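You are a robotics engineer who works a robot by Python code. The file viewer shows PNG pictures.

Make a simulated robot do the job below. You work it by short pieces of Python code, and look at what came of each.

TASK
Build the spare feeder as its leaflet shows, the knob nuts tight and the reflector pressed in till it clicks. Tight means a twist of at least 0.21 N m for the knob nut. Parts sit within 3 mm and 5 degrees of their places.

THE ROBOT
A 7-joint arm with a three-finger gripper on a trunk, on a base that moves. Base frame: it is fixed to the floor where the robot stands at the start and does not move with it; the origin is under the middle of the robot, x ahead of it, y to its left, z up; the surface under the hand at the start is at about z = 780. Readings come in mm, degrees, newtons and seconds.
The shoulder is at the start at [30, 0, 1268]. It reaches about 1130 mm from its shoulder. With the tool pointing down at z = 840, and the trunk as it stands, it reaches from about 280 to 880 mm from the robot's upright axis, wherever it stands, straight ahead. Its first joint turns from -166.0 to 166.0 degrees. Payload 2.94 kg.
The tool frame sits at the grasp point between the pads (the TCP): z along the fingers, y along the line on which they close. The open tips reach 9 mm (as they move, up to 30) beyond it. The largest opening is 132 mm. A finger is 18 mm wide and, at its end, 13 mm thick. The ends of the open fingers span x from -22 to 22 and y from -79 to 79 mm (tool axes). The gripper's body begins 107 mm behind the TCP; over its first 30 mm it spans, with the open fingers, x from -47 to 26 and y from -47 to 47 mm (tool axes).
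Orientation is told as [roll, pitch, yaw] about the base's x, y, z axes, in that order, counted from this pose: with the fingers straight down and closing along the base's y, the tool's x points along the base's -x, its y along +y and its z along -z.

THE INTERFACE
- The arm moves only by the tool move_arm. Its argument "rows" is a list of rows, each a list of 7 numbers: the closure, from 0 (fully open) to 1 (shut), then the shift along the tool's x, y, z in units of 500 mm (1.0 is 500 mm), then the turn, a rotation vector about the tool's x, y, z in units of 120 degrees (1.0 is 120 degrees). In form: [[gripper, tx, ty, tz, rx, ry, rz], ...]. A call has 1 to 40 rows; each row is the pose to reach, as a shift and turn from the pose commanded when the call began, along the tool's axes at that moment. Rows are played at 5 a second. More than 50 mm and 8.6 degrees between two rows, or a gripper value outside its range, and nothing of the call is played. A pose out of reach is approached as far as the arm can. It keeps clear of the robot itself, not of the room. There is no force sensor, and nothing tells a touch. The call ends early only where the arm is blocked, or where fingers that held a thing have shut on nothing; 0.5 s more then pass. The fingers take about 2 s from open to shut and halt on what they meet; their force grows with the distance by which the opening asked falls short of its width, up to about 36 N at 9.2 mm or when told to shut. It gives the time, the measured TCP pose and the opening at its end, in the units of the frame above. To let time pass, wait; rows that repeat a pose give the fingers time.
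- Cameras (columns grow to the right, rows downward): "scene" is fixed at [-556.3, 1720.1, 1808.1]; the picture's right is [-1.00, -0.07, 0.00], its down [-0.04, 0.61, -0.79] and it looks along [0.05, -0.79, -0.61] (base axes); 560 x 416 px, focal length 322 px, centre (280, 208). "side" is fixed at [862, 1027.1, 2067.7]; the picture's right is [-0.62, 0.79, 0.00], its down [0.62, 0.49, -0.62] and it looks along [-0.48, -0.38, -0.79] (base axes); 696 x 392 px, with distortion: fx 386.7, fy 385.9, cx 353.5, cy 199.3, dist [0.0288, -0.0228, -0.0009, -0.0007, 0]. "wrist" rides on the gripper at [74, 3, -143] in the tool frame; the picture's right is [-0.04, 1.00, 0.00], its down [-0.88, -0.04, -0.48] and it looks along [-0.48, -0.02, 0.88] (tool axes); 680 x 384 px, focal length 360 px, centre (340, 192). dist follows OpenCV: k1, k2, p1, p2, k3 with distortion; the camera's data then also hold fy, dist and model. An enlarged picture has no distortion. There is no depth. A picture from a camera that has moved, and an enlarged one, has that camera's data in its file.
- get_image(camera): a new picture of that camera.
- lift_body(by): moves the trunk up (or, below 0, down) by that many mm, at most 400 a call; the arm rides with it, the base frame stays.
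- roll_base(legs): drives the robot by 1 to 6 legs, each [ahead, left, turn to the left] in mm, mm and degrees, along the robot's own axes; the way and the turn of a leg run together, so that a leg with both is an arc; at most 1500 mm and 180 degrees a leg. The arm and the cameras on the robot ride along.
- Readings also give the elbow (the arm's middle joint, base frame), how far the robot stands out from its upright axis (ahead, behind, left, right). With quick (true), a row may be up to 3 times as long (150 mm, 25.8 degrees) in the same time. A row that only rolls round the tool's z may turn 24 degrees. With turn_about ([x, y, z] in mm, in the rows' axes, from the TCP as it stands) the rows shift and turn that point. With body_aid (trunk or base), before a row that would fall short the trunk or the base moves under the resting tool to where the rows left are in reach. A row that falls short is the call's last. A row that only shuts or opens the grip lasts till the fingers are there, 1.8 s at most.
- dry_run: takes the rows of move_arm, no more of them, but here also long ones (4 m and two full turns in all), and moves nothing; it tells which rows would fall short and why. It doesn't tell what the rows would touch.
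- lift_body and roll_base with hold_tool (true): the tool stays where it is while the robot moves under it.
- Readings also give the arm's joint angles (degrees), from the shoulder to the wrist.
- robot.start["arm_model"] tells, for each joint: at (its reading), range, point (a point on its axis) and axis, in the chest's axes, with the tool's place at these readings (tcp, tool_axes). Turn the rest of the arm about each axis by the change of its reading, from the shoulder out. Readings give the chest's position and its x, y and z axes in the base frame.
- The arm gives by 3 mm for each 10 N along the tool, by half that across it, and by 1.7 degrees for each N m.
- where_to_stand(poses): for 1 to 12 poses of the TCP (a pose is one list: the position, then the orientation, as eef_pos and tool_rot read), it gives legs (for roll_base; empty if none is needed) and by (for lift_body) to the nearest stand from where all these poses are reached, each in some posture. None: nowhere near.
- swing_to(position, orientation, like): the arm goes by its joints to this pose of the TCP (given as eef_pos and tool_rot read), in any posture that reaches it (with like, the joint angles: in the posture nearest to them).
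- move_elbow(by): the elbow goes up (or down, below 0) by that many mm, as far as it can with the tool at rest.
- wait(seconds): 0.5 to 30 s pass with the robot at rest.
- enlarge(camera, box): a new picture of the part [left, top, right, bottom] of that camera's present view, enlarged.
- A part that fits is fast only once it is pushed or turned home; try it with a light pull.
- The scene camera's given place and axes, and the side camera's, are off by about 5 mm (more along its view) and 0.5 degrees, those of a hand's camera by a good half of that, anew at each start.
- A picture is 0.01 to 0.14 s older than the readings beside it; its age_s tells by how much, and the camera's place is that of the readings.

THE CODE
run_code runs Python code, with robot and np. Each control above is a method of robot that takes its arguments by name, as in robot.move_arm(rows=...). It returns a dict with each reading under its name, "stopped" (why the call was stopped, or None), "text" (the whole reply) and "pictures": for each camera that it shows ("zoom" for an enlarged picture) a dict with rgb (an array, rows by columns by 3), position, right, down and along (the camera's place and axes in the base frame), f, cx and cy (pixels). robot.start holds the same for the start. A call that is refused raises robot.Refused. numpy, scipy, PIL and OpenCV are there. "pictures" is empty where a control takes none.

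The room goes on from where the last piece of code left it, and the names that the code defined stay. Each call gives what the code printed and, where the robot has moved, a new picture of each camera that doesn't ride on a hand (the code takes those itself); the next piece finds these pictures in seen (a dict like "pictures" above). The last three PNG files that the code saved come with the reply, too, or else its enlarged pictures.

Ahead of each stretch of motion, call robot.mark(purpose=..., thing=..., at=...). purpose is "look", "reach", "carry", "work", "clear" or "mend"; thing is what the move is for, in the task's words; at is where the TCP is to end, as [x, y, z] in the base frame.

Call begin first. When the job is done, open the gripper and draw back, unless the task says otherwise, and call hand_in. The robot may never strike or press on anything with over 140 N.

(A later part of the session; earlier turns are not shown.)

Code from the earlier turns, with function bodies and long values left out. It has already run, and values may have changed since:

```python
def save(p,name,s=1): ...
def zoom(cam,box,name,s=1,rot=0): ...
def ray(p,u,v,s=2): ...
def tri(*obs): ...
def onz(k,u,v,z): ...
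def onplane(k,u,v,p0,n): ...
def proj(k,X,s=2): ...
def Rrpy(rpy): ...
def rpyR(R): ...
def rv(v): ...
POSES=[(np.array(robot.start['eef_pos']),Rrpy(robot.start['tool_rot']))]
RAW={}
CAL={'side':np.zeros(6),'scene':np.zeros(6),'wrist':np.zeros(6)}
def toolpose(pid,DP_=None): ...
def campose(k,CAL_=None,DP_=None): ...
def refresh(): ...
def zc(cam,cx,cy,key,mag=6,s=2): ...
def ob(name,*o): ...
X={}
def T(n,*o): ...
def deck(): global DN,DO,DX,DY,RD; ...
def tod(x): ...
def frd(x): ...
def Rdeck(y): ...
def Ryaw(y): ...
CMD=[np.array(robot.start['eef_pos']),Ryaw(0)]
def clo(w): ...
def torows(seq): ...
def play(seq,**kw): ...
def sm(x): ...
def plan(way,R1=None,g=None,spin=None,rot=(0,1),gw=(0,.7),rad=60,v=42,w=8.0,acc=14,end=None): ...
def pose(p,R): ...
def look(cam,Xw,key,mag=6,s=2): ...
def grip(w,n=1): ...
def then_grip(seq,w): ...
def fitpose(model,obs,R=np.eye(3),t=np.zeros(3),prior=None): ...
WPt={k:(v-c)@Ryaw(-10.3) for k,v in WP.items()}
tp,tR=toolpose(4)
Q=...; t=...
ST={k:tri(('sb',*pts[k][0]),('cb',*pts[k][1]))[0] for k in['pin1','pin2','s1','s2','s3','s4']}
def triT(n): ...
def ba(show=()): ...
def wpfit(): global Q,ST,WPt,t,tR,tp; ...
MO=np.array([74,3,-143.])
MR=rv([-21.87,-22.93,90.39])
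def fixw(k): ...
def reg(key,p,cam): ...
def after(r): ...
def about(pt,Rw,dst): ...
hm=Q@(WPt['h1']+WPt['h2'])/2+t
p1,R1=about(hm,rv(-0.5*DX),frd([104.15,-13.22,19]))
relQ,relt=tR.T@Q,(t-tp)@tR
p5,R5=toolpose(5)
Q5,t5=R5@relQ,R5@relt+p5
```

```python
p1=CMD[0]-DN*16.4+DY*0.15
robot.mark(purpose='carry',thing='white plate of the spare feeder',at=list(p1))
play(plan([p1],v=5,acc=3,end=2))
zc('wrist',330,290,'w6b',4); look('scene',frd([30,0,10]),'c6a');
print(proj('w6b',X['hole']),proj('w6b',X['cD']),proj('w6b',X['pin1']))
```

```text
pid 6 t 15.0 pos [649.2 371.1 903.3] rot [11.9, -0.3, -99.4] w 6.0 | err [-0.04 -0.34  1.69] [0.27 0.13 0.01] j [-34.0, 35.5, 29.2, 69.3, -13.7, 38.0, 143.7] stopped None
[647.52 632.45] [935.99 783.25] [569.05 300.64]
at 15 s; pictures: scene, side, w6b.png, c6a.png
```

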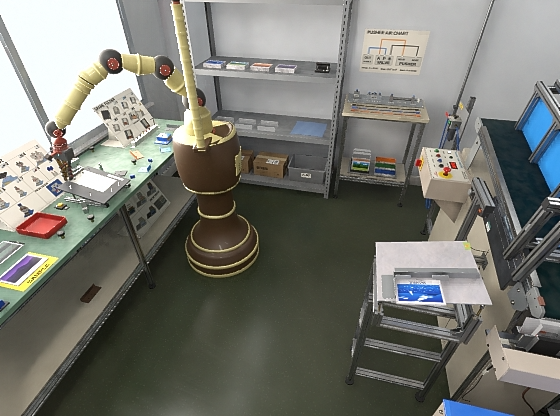

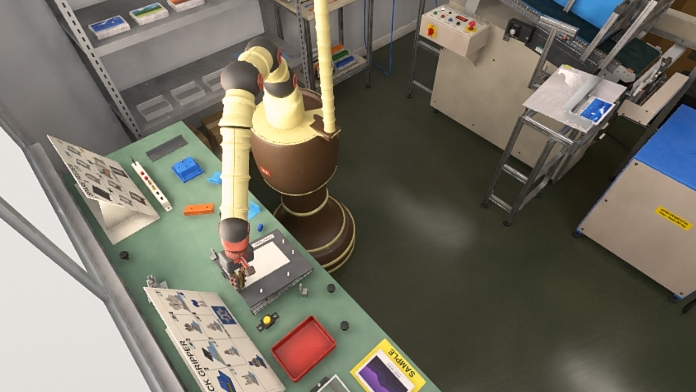

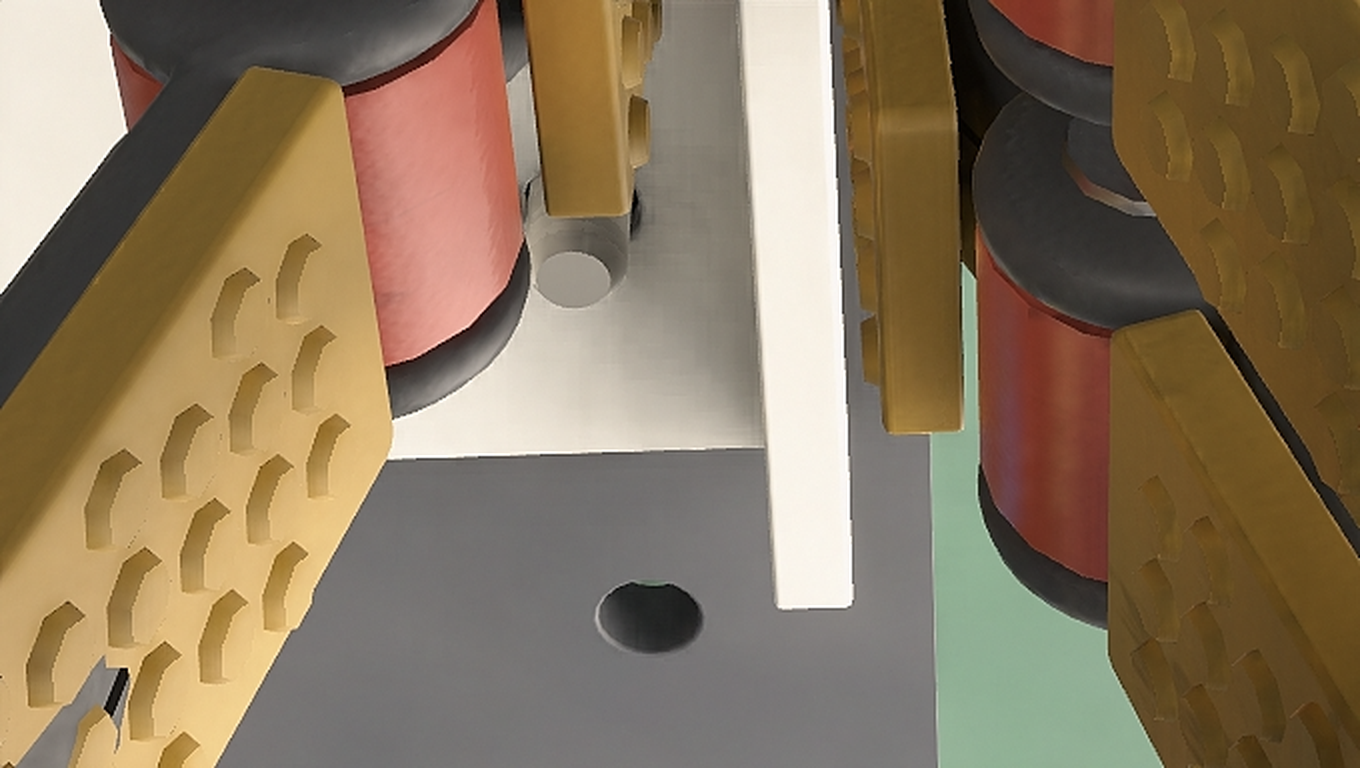

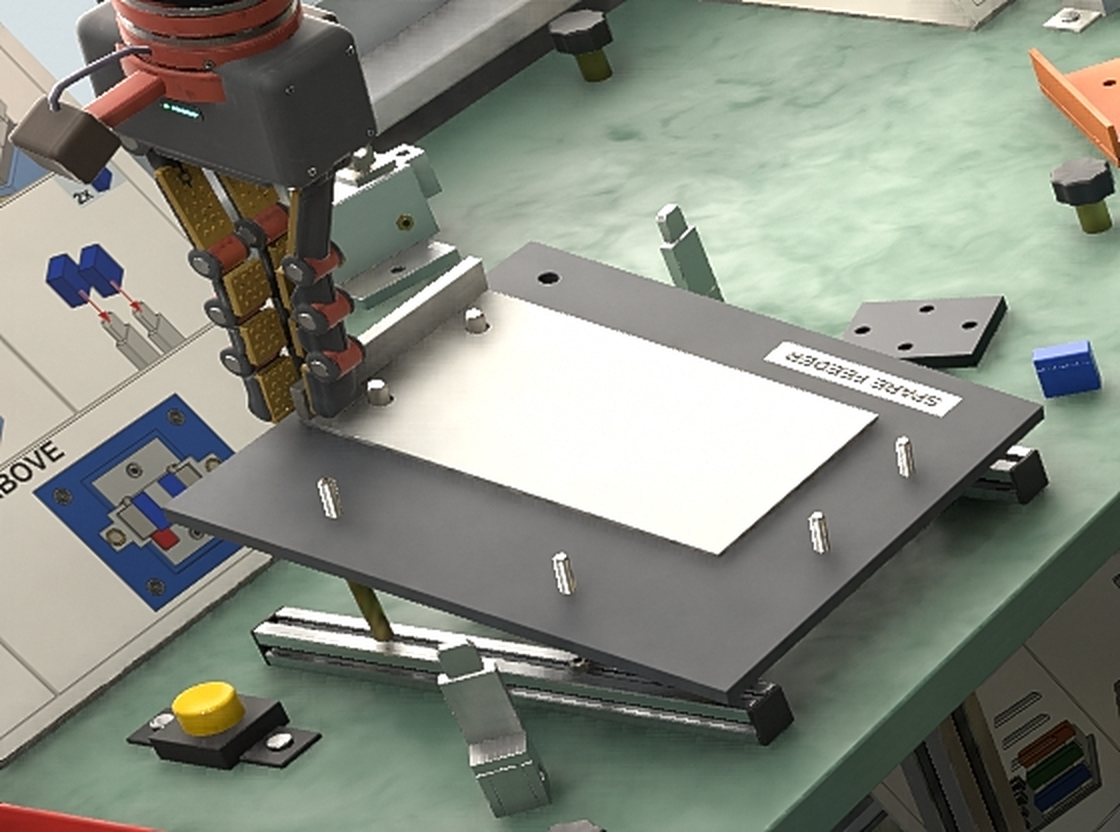

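```python
a=T('b2 wall',('s2',1024,400),('cp',738,464));b=T('b2 wall',('s2',1131,472),('cp',701,518)); print(X['b2_h'])
c=(a+b)/2; yaw=np.degrees(np.arctan2(*(a-b)[[1,0]])); print(c,yaw)
robot.mark(purpose='clear',thing='white plate of the spare feeder',at=list(CMD[0]))
play(grip(24))
robot.mark(purpose='reach',thing='first blue guide of the spare feeder',at=[c[0],c[1],820])
h=np.array([c[0],c[1],862])
seq=plan([CMD[0]+DN*65,h+[20,20,65],h],Ryaw(yaw),rot=(.15,.85),end=8); print(len(seq),robot.dry_run(rows=torows(seq))['text'])
play(seq)
look('side',frd([20,0,0]),'s8a',5); look('wrist',X['b2_h']-[15,0,0],'w8a',3); zc('wrist',340,192,'w8',1);
```

```text
b2 wall [354.77  71.66 805.06] [0.0, 0.0]
b2 wall [353.28 124.44 804.58] [0.1, 0.1]
[395.67  99.1  781.09]
[354.02  98.05 804.82] -88.37597275882179
pid 7 t 16.0 pos [648.3 372.4 901. ] rot [11.8, -0.4, -99.4] w 24.0 | err [-0.94  0.96 -0.61] [0.19 0.24 0.01] j [-34.1, 35.6, 29.3, 69.3, -13.8, 37.9, 143.8] stopped None
16 every row is in reach
pid 8 t 19.8 pos [352.4  98.5 863.6] rot [-0.3, -0.1, -88.5] w 24.0 | err [-1.62  0.45  1.6 ] [-0.11  0.3  -0.12] j [-16.6, 1.4, 47.9, 117.8, 0.3, 12.9, 104.8] stopped None
at 20 s; pictures: scene, side, s8a.png, w8a.png, w8.png
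```

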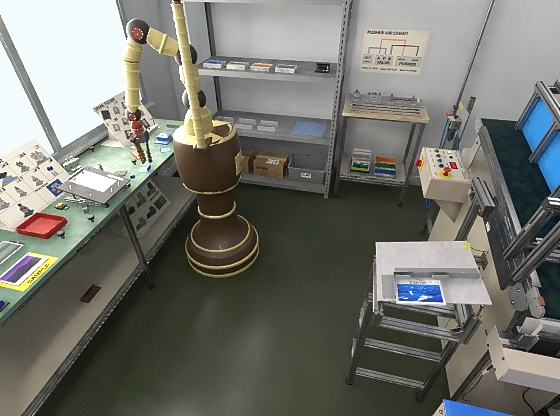

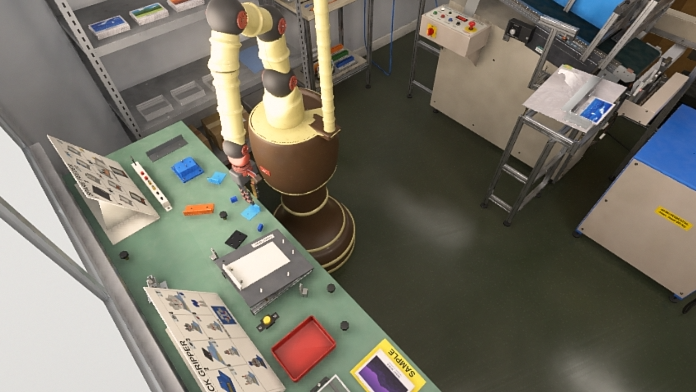

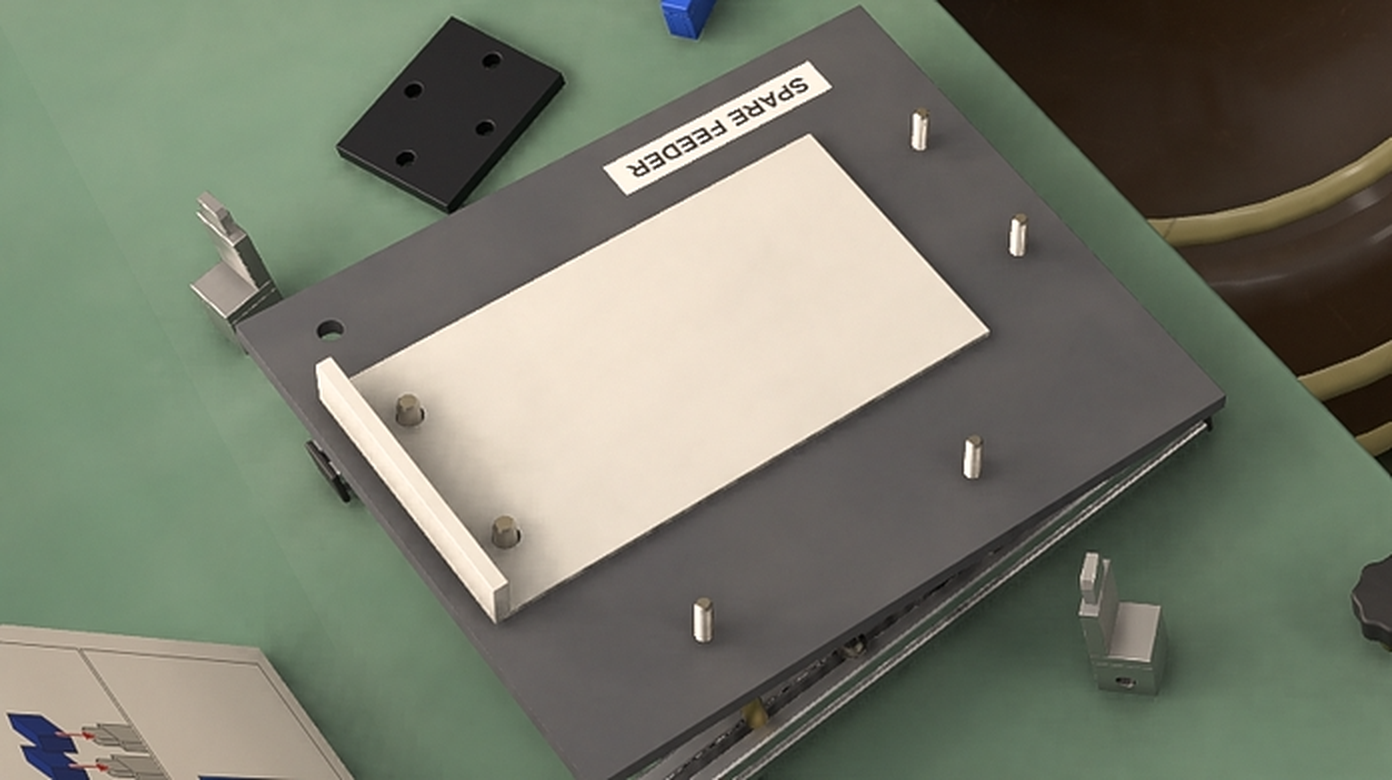

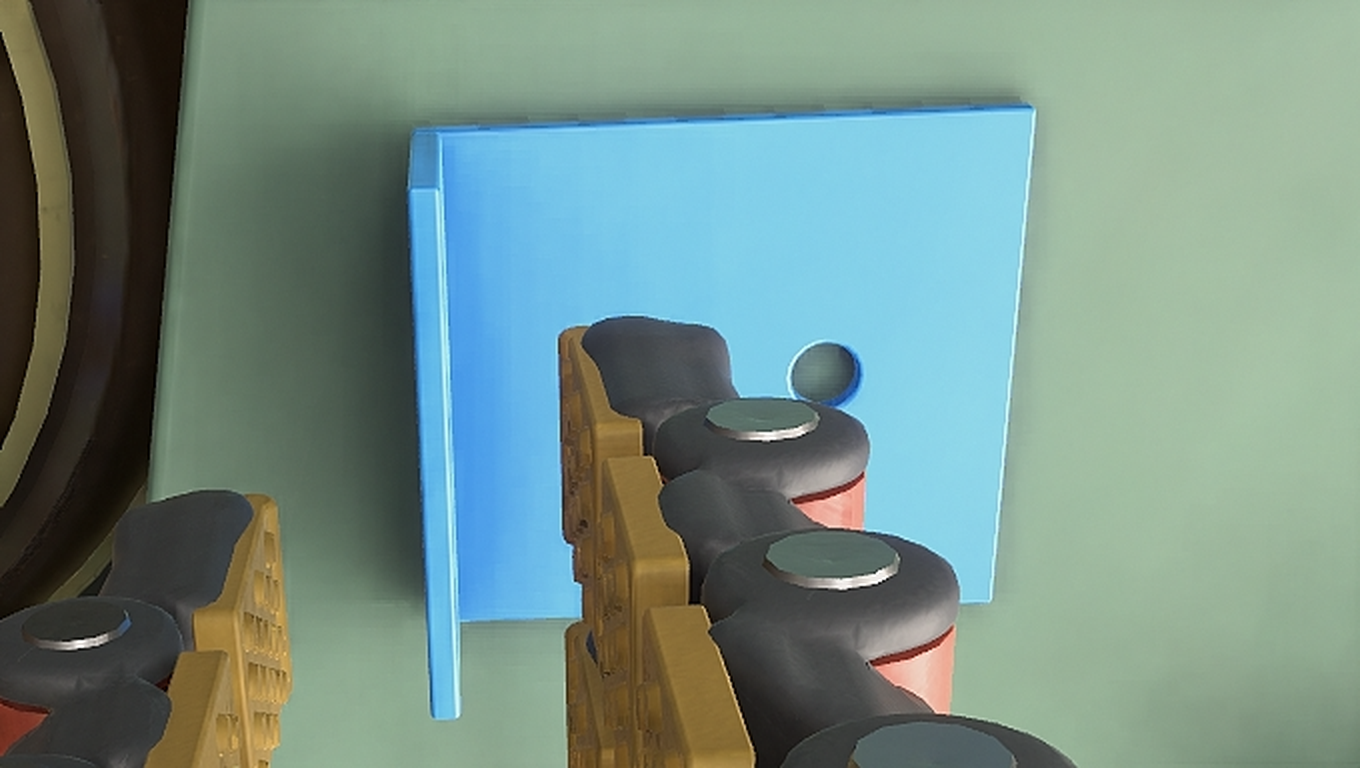

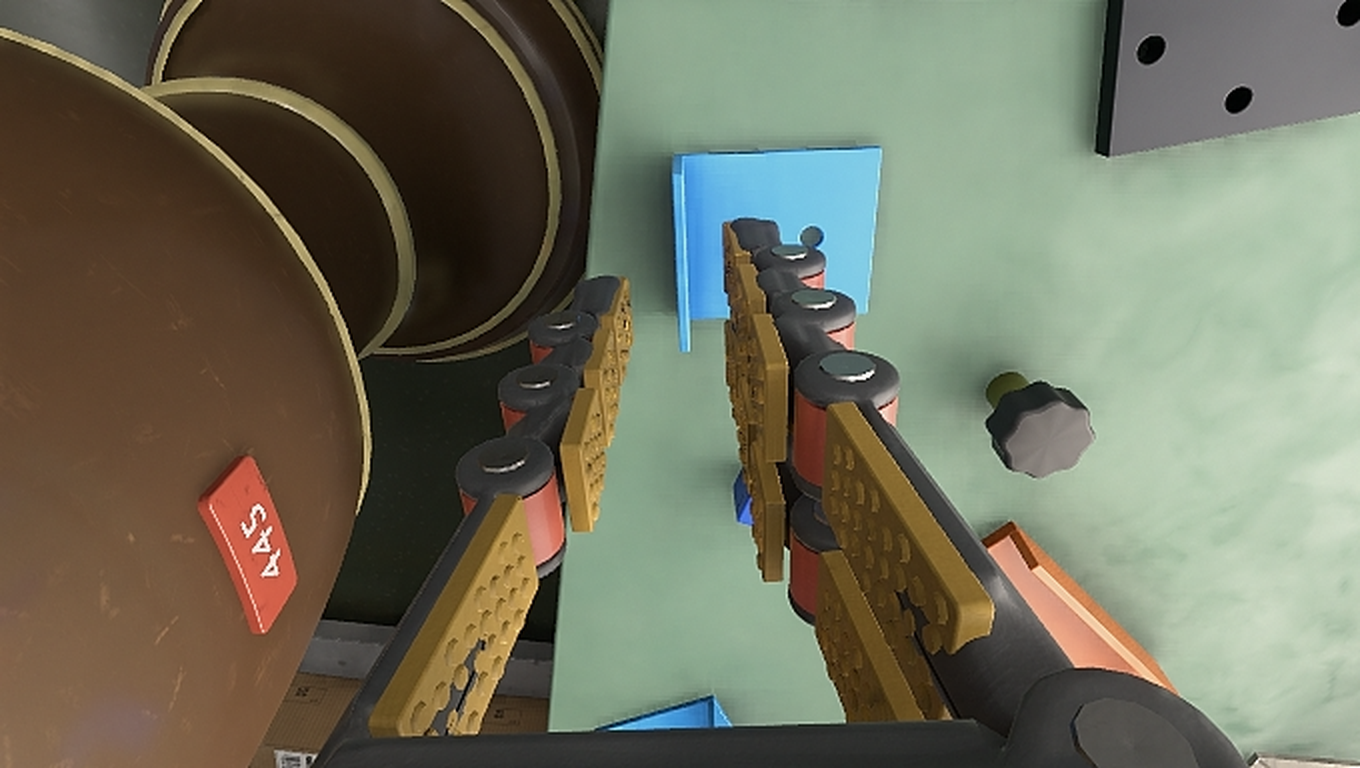

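```python
ob('b2_h',('w8a',825,373));ob('b2_c2',('w8a',1034,108));ob('b2_c1',('w8a',992,602),('s2',910,552),('cp',635,502))
ob('b2_w2',('w8a',425,189),('s2',1131,472),('cp',701,518));ob('b2_w1',('w8a',446,718),('s2',1024,399),('cp',738,464))
ba(('b2','b1','gr','or'));deck()
print('hole dia',np.linalg.norm(onz('w8a',789,373,X['b2_h'][2])-onz('w8a',861,373,X['b2_h'][2])),'wall t',np.linalg.norm(onz('w8a',408,189,X['b2_w2'][2])-onz('w8a',442,189,X['b2_w2'][2])))
print('plate corners',[tod(onplane('s8a',u,v,DO+DN*2.3,DN)) for u,v in[(989,331),(810,134)]])
zc('wrist',518,212,'w8k',6);
```

```text
rms 0.67
side [-3.11  3.6   1.95  0.31 -0.22  0.1 ] sd [2.08 2.28 2.54 0.09 0.08 0.08]
scene [-3.75  9.31 -6.97 -0.25 -0.06  0.07] sd [3.38 2.66 3.3  0.06 0.09 0.09]
wrist [ 1.75  2.31  2.1  -0.17 -0.34  0.43] sd [0.37 0.55 0.98 0.1  0.09 0.09]
  big or_c2 cp [-1.23 -2.77]
dp 0 [ 0.42 -0.17 -0.88  0.05 -0.03 -0.02]
dp 2 [ 0.1   0.1   0.41 -0.04  0.02 -0.08]
dp 4 [-0.08  0.13  0.1   0.03  0.06  0.02]
dp 5 [-0.25  0.14  0.31 -0.03 -0.01  0.02]
dp 8 [-0.28 -0.28  0.07 -0.01 -0.    0.01]
or_h1 [ 523.09 -103.14  784.14] sd [0.55 0.62 1.07]
or_h2 [479.86 -58.63 784.16] sd [0.53 0.62 1.07]
or_c1 [ 528.29 -133.95  783.39] sd [0.59 0.63 1.09]
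or_c2 [449.37 -52.54 783.27] sd [0.54 0.64 1.09]
gr_h1 [ 427.84 -480.4   781.13] sd [0.96 1.22 1.35]
gr_c1 [ 464.75 -465.95  779.45] sd [0.94 1.18 1.35]
b1_h [ 334.4  -162.28  780.95] sd [0.72 0.83 1.13]
b2_h [395.87  99.46 780.96] sd [0.49 0.56 1.12]
b2_c2 [415.11 126.1  780.32] sd [0.47 0.55 1.1 ]
b2_c1 [416.14  72.68 780.58] sd [0.51 0.61 1.17]
b2_w2 [354.09 124.9  804.63] sd [0.51 0.59 1.19]
b2_w1 [354.96  71.58 805.02] sd [0.53 0.68 1.24]
deck [533.69 357.64 843.55] [ -0.08 -12.16  -9.44]
hole dia 7.627018949629743 wall t 3.093783371041925
plate corners [array([-77.81,  42.6 ,   2.3 ]), array([-78.15, -70.63,   2.3 ])]
at 20 s; pictures: w8k.png
```

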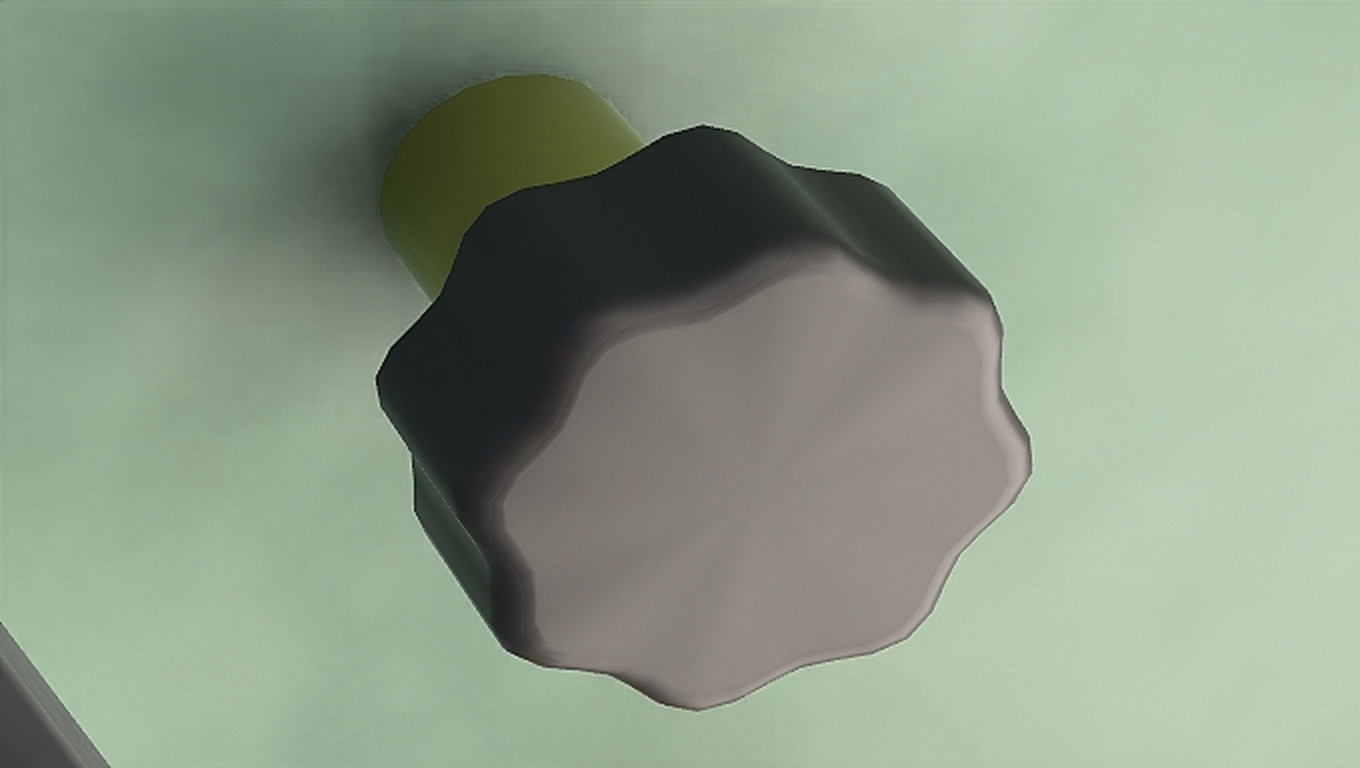

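```python
tgt=np.array([354.6,96.2,818]); Rg=Ryaw(-89.0)
c=(X['b2_w1']+X['b2_w2'])/2; c[2]=818
BG={k:(X['b2_'+k]-c)@Rg for k in('h','c1','c2','w1','w2')}; print(BG)
robot.mark(purpose='reach',thing='first blue guide of the spare feeder',at=list(tgt))
play(plan([tgt+[0,0,20],tgt],Rg,rot=(0,.5),end=5))
zc('wrist',380,150,'w9a',2.5)
play(grip(0))
zc('wrist',380,150,'w10a',2.5); look('side',CMD[0],'s10a');
```

```text
{'h': array([ 0.5 , 41.36, 37.04]), 'c1': array([-26.64,  61.16,  37.42]), 'c2': array([26.8 , 61.06, 37.68]), 'w1': array([-26.66,  -0.03,  12.98]), 'w2': array([26.66,  0.03, 13.37])}
pid 9 t 21.1 pos [355.6  95.6 818.3] rot [-0.3, -0.2, -89.0] w 24.0 | err [ 1.  -0.6  0.3] [-0.21  0.3  -0.  ] j [-16.3, 6.9, 51.4, 113.9, 0.3, 7.8, 105.0] stopped None
pid 10 t 22.3 pos [355.4  95.3 817.9] rot [0.2, -0.1, -89.0] w 2.8 | err [ 0.8 -0.9 -0.1] [-0.1 -0.2  0. ] j [-16.3, 6.8, 51.6, 114.1, -0.8, 7.2, 106.2] stopped None
at 22 s; pictures: scene, side, w9a.png, w10a.png, s10a.png
```

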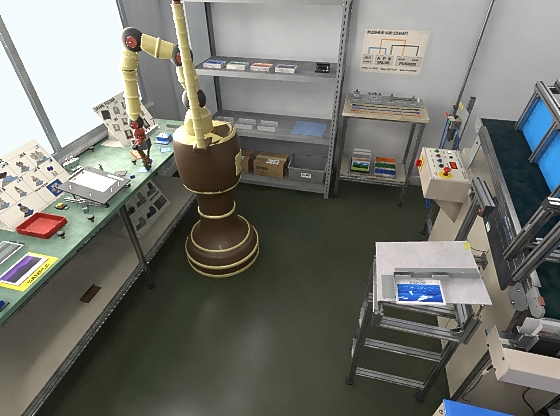

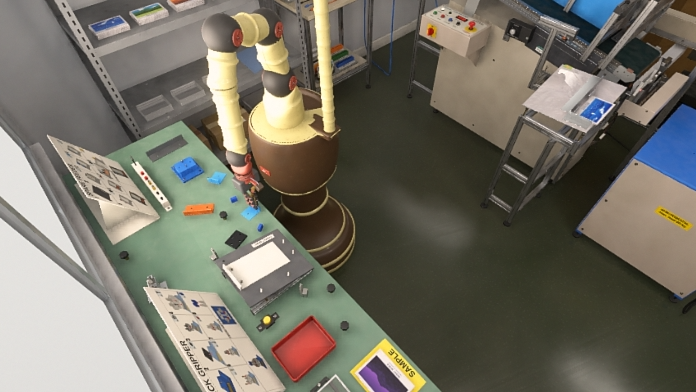

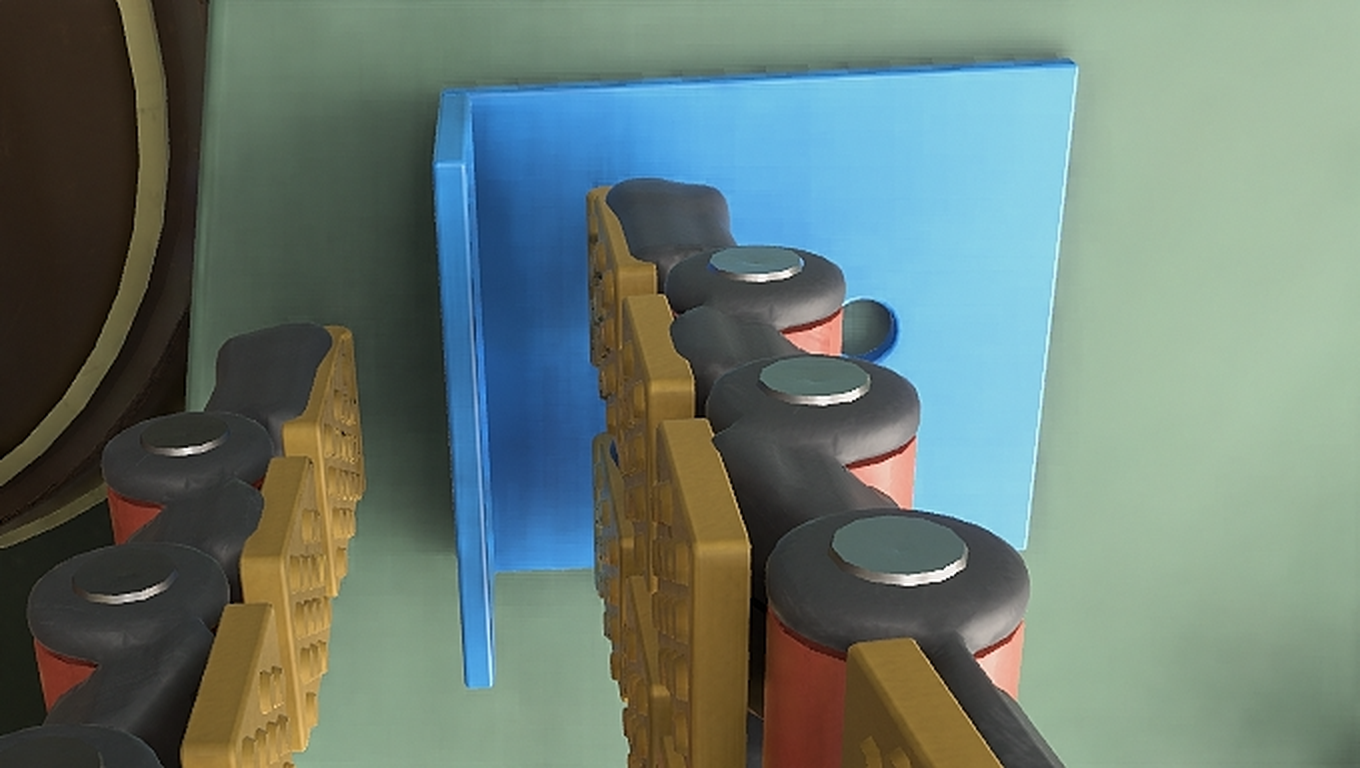

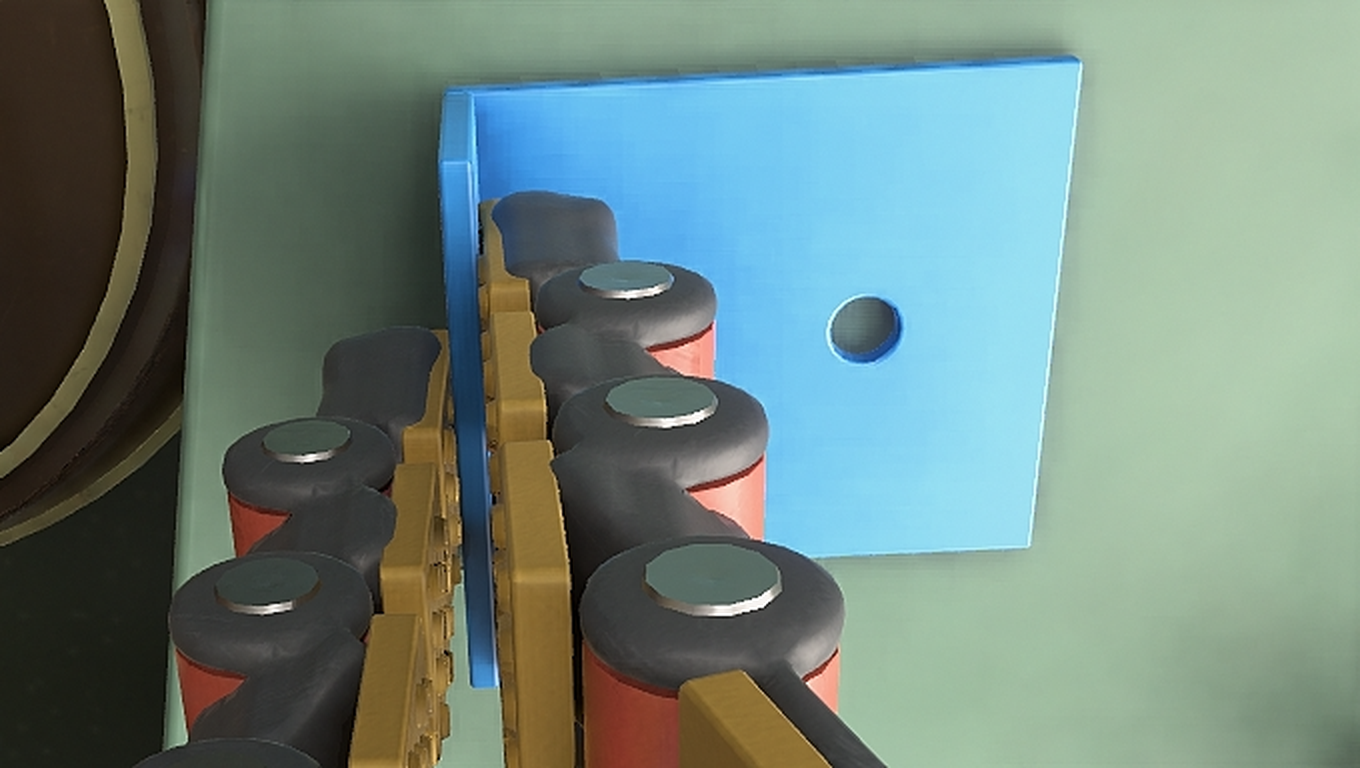

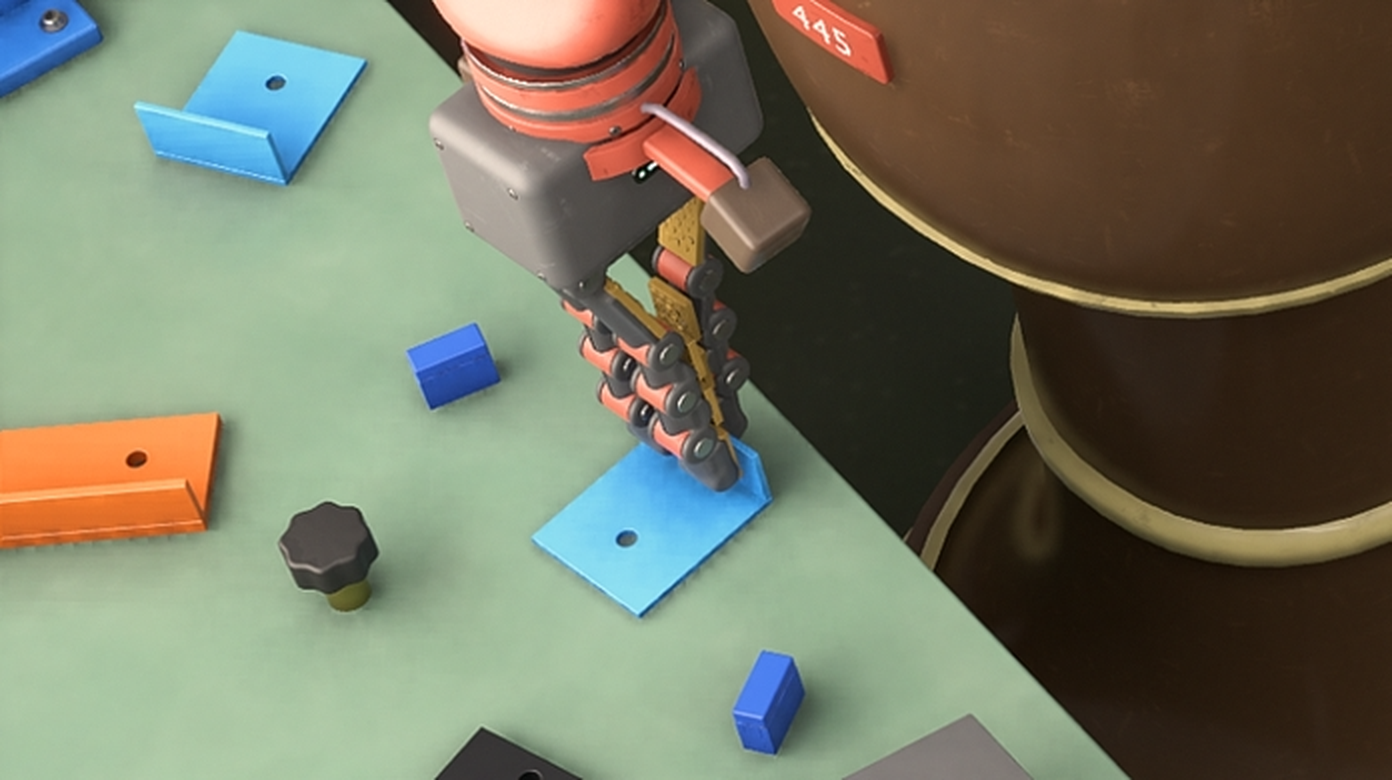

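```python
for k,uv in dict(c2=(1076,66),c1=(1025,550),w2=(450,165),w1=(479,687)).items(): ob('b2_'+k,('w9a',*uv))
ba(('b2',));deck()
c=(X['b2_w1']+X['b2_w2'])/2; c[2]=818
BG={k:(X['b2_'+k]-c)@Rg for k in('h','c1','c2','w1','w2')}; print(BG)
def inhand(model,obs,t0=(0,0,0),prior=np.array([20,1,0.5,1,1,1])):
    tp,tR=toolpose(RAW[obs[0][1]]['pid'])
    Q,t=fitpose(model,obs,tR,tp+tR@np.array(t0,float),prior)
    return tR.T@Q,(t-tp)@tR
rQ,rt=inhand(BG,[('h','w10a',866,328),('c2','w10a',1081,63),('c1','w10a',1029,547),('w2','w10a',456,162),('w1','w10a',485,686)])
H=rQ@BG['h']+rt; print(H)
def camT(): return MO+MR@CAL['wrist'][:3]
def sight(H,th,d):
    m=H+[0,0,th/2]; v=m-camT(); return m+v/v[2]*(d-th/2)
R=Rdeck(0)@rQ.T; hov=X['s1']-R@sight(H,3,10); print(hov)
robot.mark(purpose='carry',thing='first blue guide of the spare feeder',at=list(X['s1']-DN*16.7-R@H))
seq=plan([CMD[0]+[0,0,95],hov+DN*50,hov],R,rot=(.12,.8),end=6); print(len(seq),robot.dry_run(rows=torows(seq))['text'])
play(seq)
look('wrist',X['s1'],'w11a',6); zc('wrist',380,150,'w11b',2.5); look('side',X['s1'],'s11a'); print(proj('w11a',X['s1']),proj('w11a',CMD[0]+CMD[1]@H))
```

```text
rms 0.67
side [-3.14  3.44  1.1   0.31 -0.2   0.11] sd [2.07 2.26 2.41 0.08 0.08 0.08]
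scene [-3.46  9.48 -8.05 -0.25 -0.06  0.08] sd [3.28 2.6  3.1  0.06 0.09 0.08]
wrist [ 1.8   2.33  1.92 -0.16 -0.36  0.43] sd [0.36 0.55 0.96 0.09 0.09 0.09]
  big or_c2 cp [-1.26 -2.78]
dp 0 [ 0.31 -0.19 -0.88  0.05 -0.03 -0.02]
dp 2 [ 0.07  0.09  0.41 -0.03  0.02 -0.08]
dp 4 [-0.12  0.17  0.09  0.03  0.06  0.01]
dp 5 [-0.28  0.19  0.31 -0.03 -0.01  0.01]
dp 8 [-0.56 -0.19  0.13  0.   -0.01 -0.03]
dp 9 [ 0.48 -0.15 -0.06 -0.01  0.02  0.06]
b2_h [395.65  99.55 780.99] sd [0.43 0.51 1.11]
b2_c2 [414.96 126.21 780.42] sd [0.41 0.48 1.09]
b2_c1 [415.89  72.73 780.56] sd [0.44 0.56 1.16]
b2_w2 [353.86 125.04 804.71] sd [0.44 0.52 1.18]
b2_w1 [354.6   71.69 805.01] sd [0.45 0.64 1.22]
deck [533.59 357.78 843.6 ] [ -0.08 -12.15  -9.45]
{'h': array([ 0.47, 41.44, 37.01]), 'c1': array([-26.71,  61.21,  37.44]), 'c2': array([26.78, 61.21, 37.58]), 'w1': array([-26.67,  -0.09,  12.99]), 'w2': array([26.67,  0.09, 13.29])}
fit d [ 2.55 -0.21 -0.21] [0.17 0.15 0.09] sd [0.11 0.15 0.33 0.23 0.2  0.1 ] res [0.32 0.37 0.31 0.33 0.64]
[ 3.05 41.12 36.92]
[595.77 392.61 923.34]
20 every row is in reach
pid 11 t 26.8 pos [595.  392.6 922.6] rot [0.0, -12.2, -9.6] w 2.8 | err [-0.77 -0.01 -0.74] [-0.05  0.11 -0.25] j [-38.2, 30.3, 28.7, 77.3, -15.3, 36.0, 59.6] stopped None
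[682.49 382.27] [688.81 394.16]
at 27 s; pictures: scene, side, w11a.png, w11b.png, s11a.png
```

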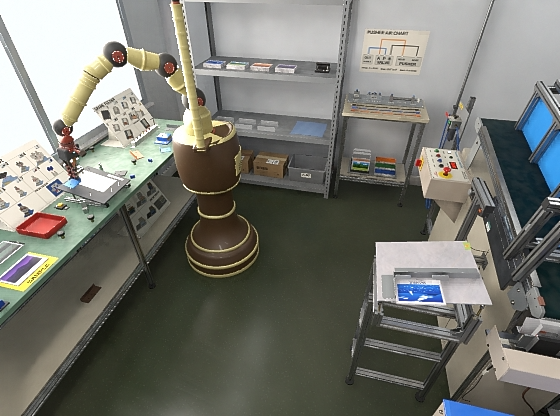

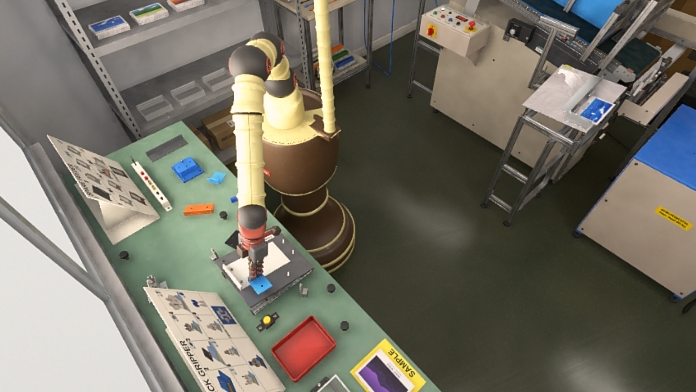

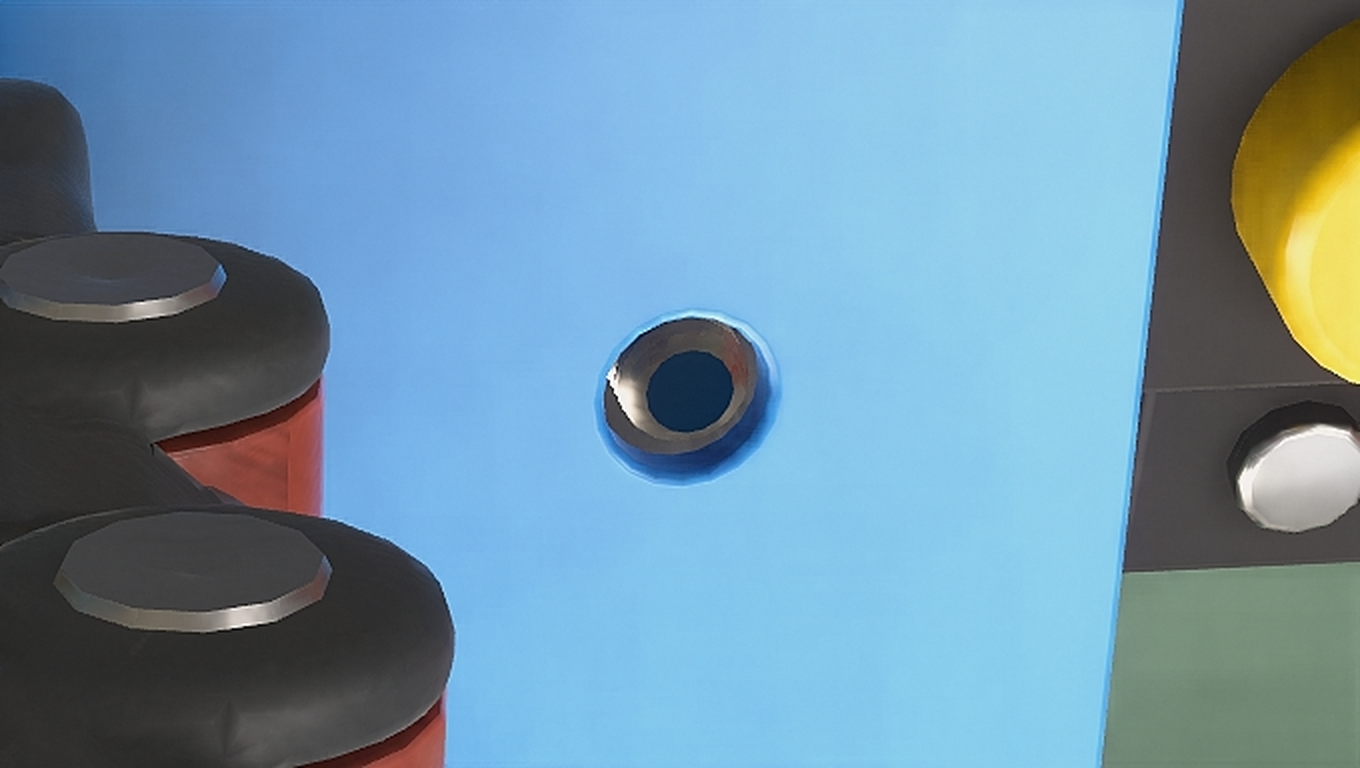

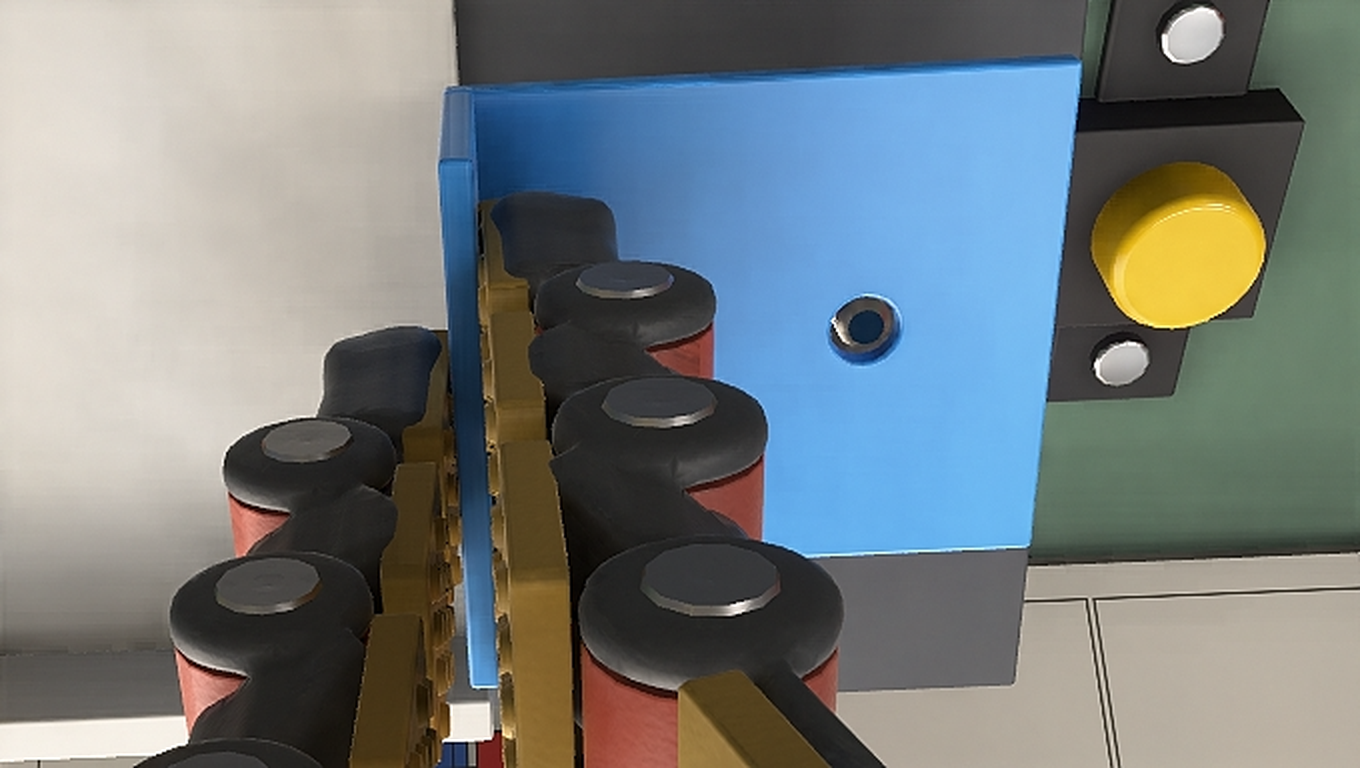

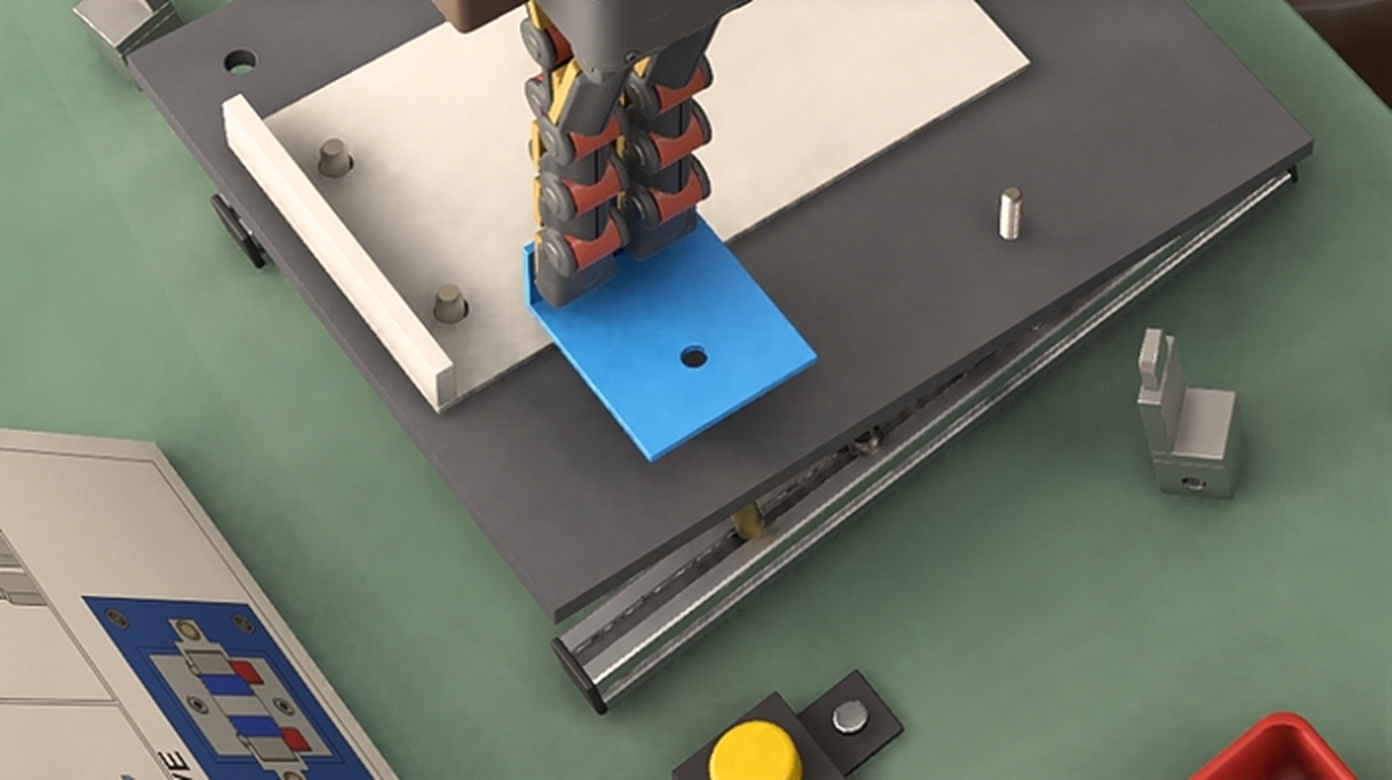

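```python
ob('s1',('w11a',690,391));ob('cC',('w11b',1015,685),('s11a',555,611));ob('cB',('s11a',1312,140))
ob('T_b2_h',('w11a',689,397),('s11a',693,356));ob('T_b2_c2',('w11b',1081,63),('s11a',817,355));ob('T_b2_c1',('w11b',1029,547),('s11a',651,456))
ba(('s1','s2','T_b2'));deck()
def insert(stud,H,ztop,thing,pid=None,pre=2.0,th=3,Rw=np.eye(3)):
    """H: hole top centre in tool; ztop: deck height of the part's top face when seated"""
    pid=len(POSES)-1; tp,tR=toolpose(pid); hw=tp+tR@H
    s=tod(stud); print('hole now',tod(hw),'stud',s)
    p1,R1=about(hw,Rw,frd([s[0],s[1],s[2]+th+pre])); p2=p1-DN*(s[2]+th+pre-ztop)
    robot.mark(purpose='carry',thing=thing,at=list(p2))
    a=plan([p1],R1,v=4,acc=3,end=2); sv=list(CMD); CMD[0],CMD[1]=p1,R1
    b=plan([p2],v=6,acc=2,end=2); CMD[:]=sv
    play(a+b)
tp,tR=toolpose(11); H=(onplane('w11a',689,397,tp+tR@H,tR[:,2])-tp)@tR; print(H)
insert(X['s1'],H,3.2,'first blue guide of the spare feeder')
zc('wrist',380,150,'w12b',2.5); look('side',X['s1'],'s12a');print(proj('w12b',X['s1']))
```

```text
rms 0.68
side [-2.59  2.79  0.37  0.28 -0.21  0.12] sd [1.93 2.18 2.3  0.08 0.07 0.07]
scene [-3.6   9.91 -7.78 -0.24 -0.06  0.09] sd [3.24 2.57 2.72 0.06 0.08 0.08]
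wrist [ 1.75  2.32  1.78 -0.16 -0.35  0.44] sd [0.35 0.54 0.92 0.09 0.09 0.08]
  big or_c2 cp [-1.21 -2.77]
dp 0 [ 0.36 -0.19 -0.83  0.05 -0.03 -0.03]
dp 2 [ 0.14  0.06  0.46 -0.03  0.01 -0.08]
dp 4 [-0.13  0.21  0.15  0.03  0.06  0.  ]
dp 5 [-0.25  0.22  0.36 -0.04 -0.01 -0.01]
dp 8 [-0.59 -0.14  0.12  0.01 -0.01 -0.03]
dp 9 [ 0.45 -0.08 -0.06 -0.01  0.02  0.06]
dp 11 [-0.07 -0.15 -0.18 -0.    0.03  0.03]
s1 [612.77 433.42 877.85] sd [0.44 0.42 1.04]
s2 [507.25 451.25 855.12] sd [0.5  0.59 1.12]
T_b2_h [ 3.03 41.03 36.6 ] sd [0.38 0.27 1.16]
T_b2_c2 [29.59 60.67 36.5 ] sd [0.34 0.34 1.17]
T_b2_c1 [-23.66  60.57  36.65] sd [0.42 0.31 1.11]
deck [533.55 357.72 843.76] [ -0.07 -12.16  -9.48]
[ 2.97 41.14 36.92]
hole now [68.05 85.65 29.17] stud [71.38 87.69 19.61]
pid 12 t 29.1 pos [604.3 392.2 898.5] rot [0.1, -12.1, -9.6] w 2.8 | err [-0.41 -0.95 -0.15] [ 0.06  0.19 -0.23] j [-37.7, 33.3, 29.0, 75.2, -15.6, 34.7, 59.5] stopped None
[895.73 387.01]
at 29 s; pictures: scene, side, w12b.png, s12a.png
```

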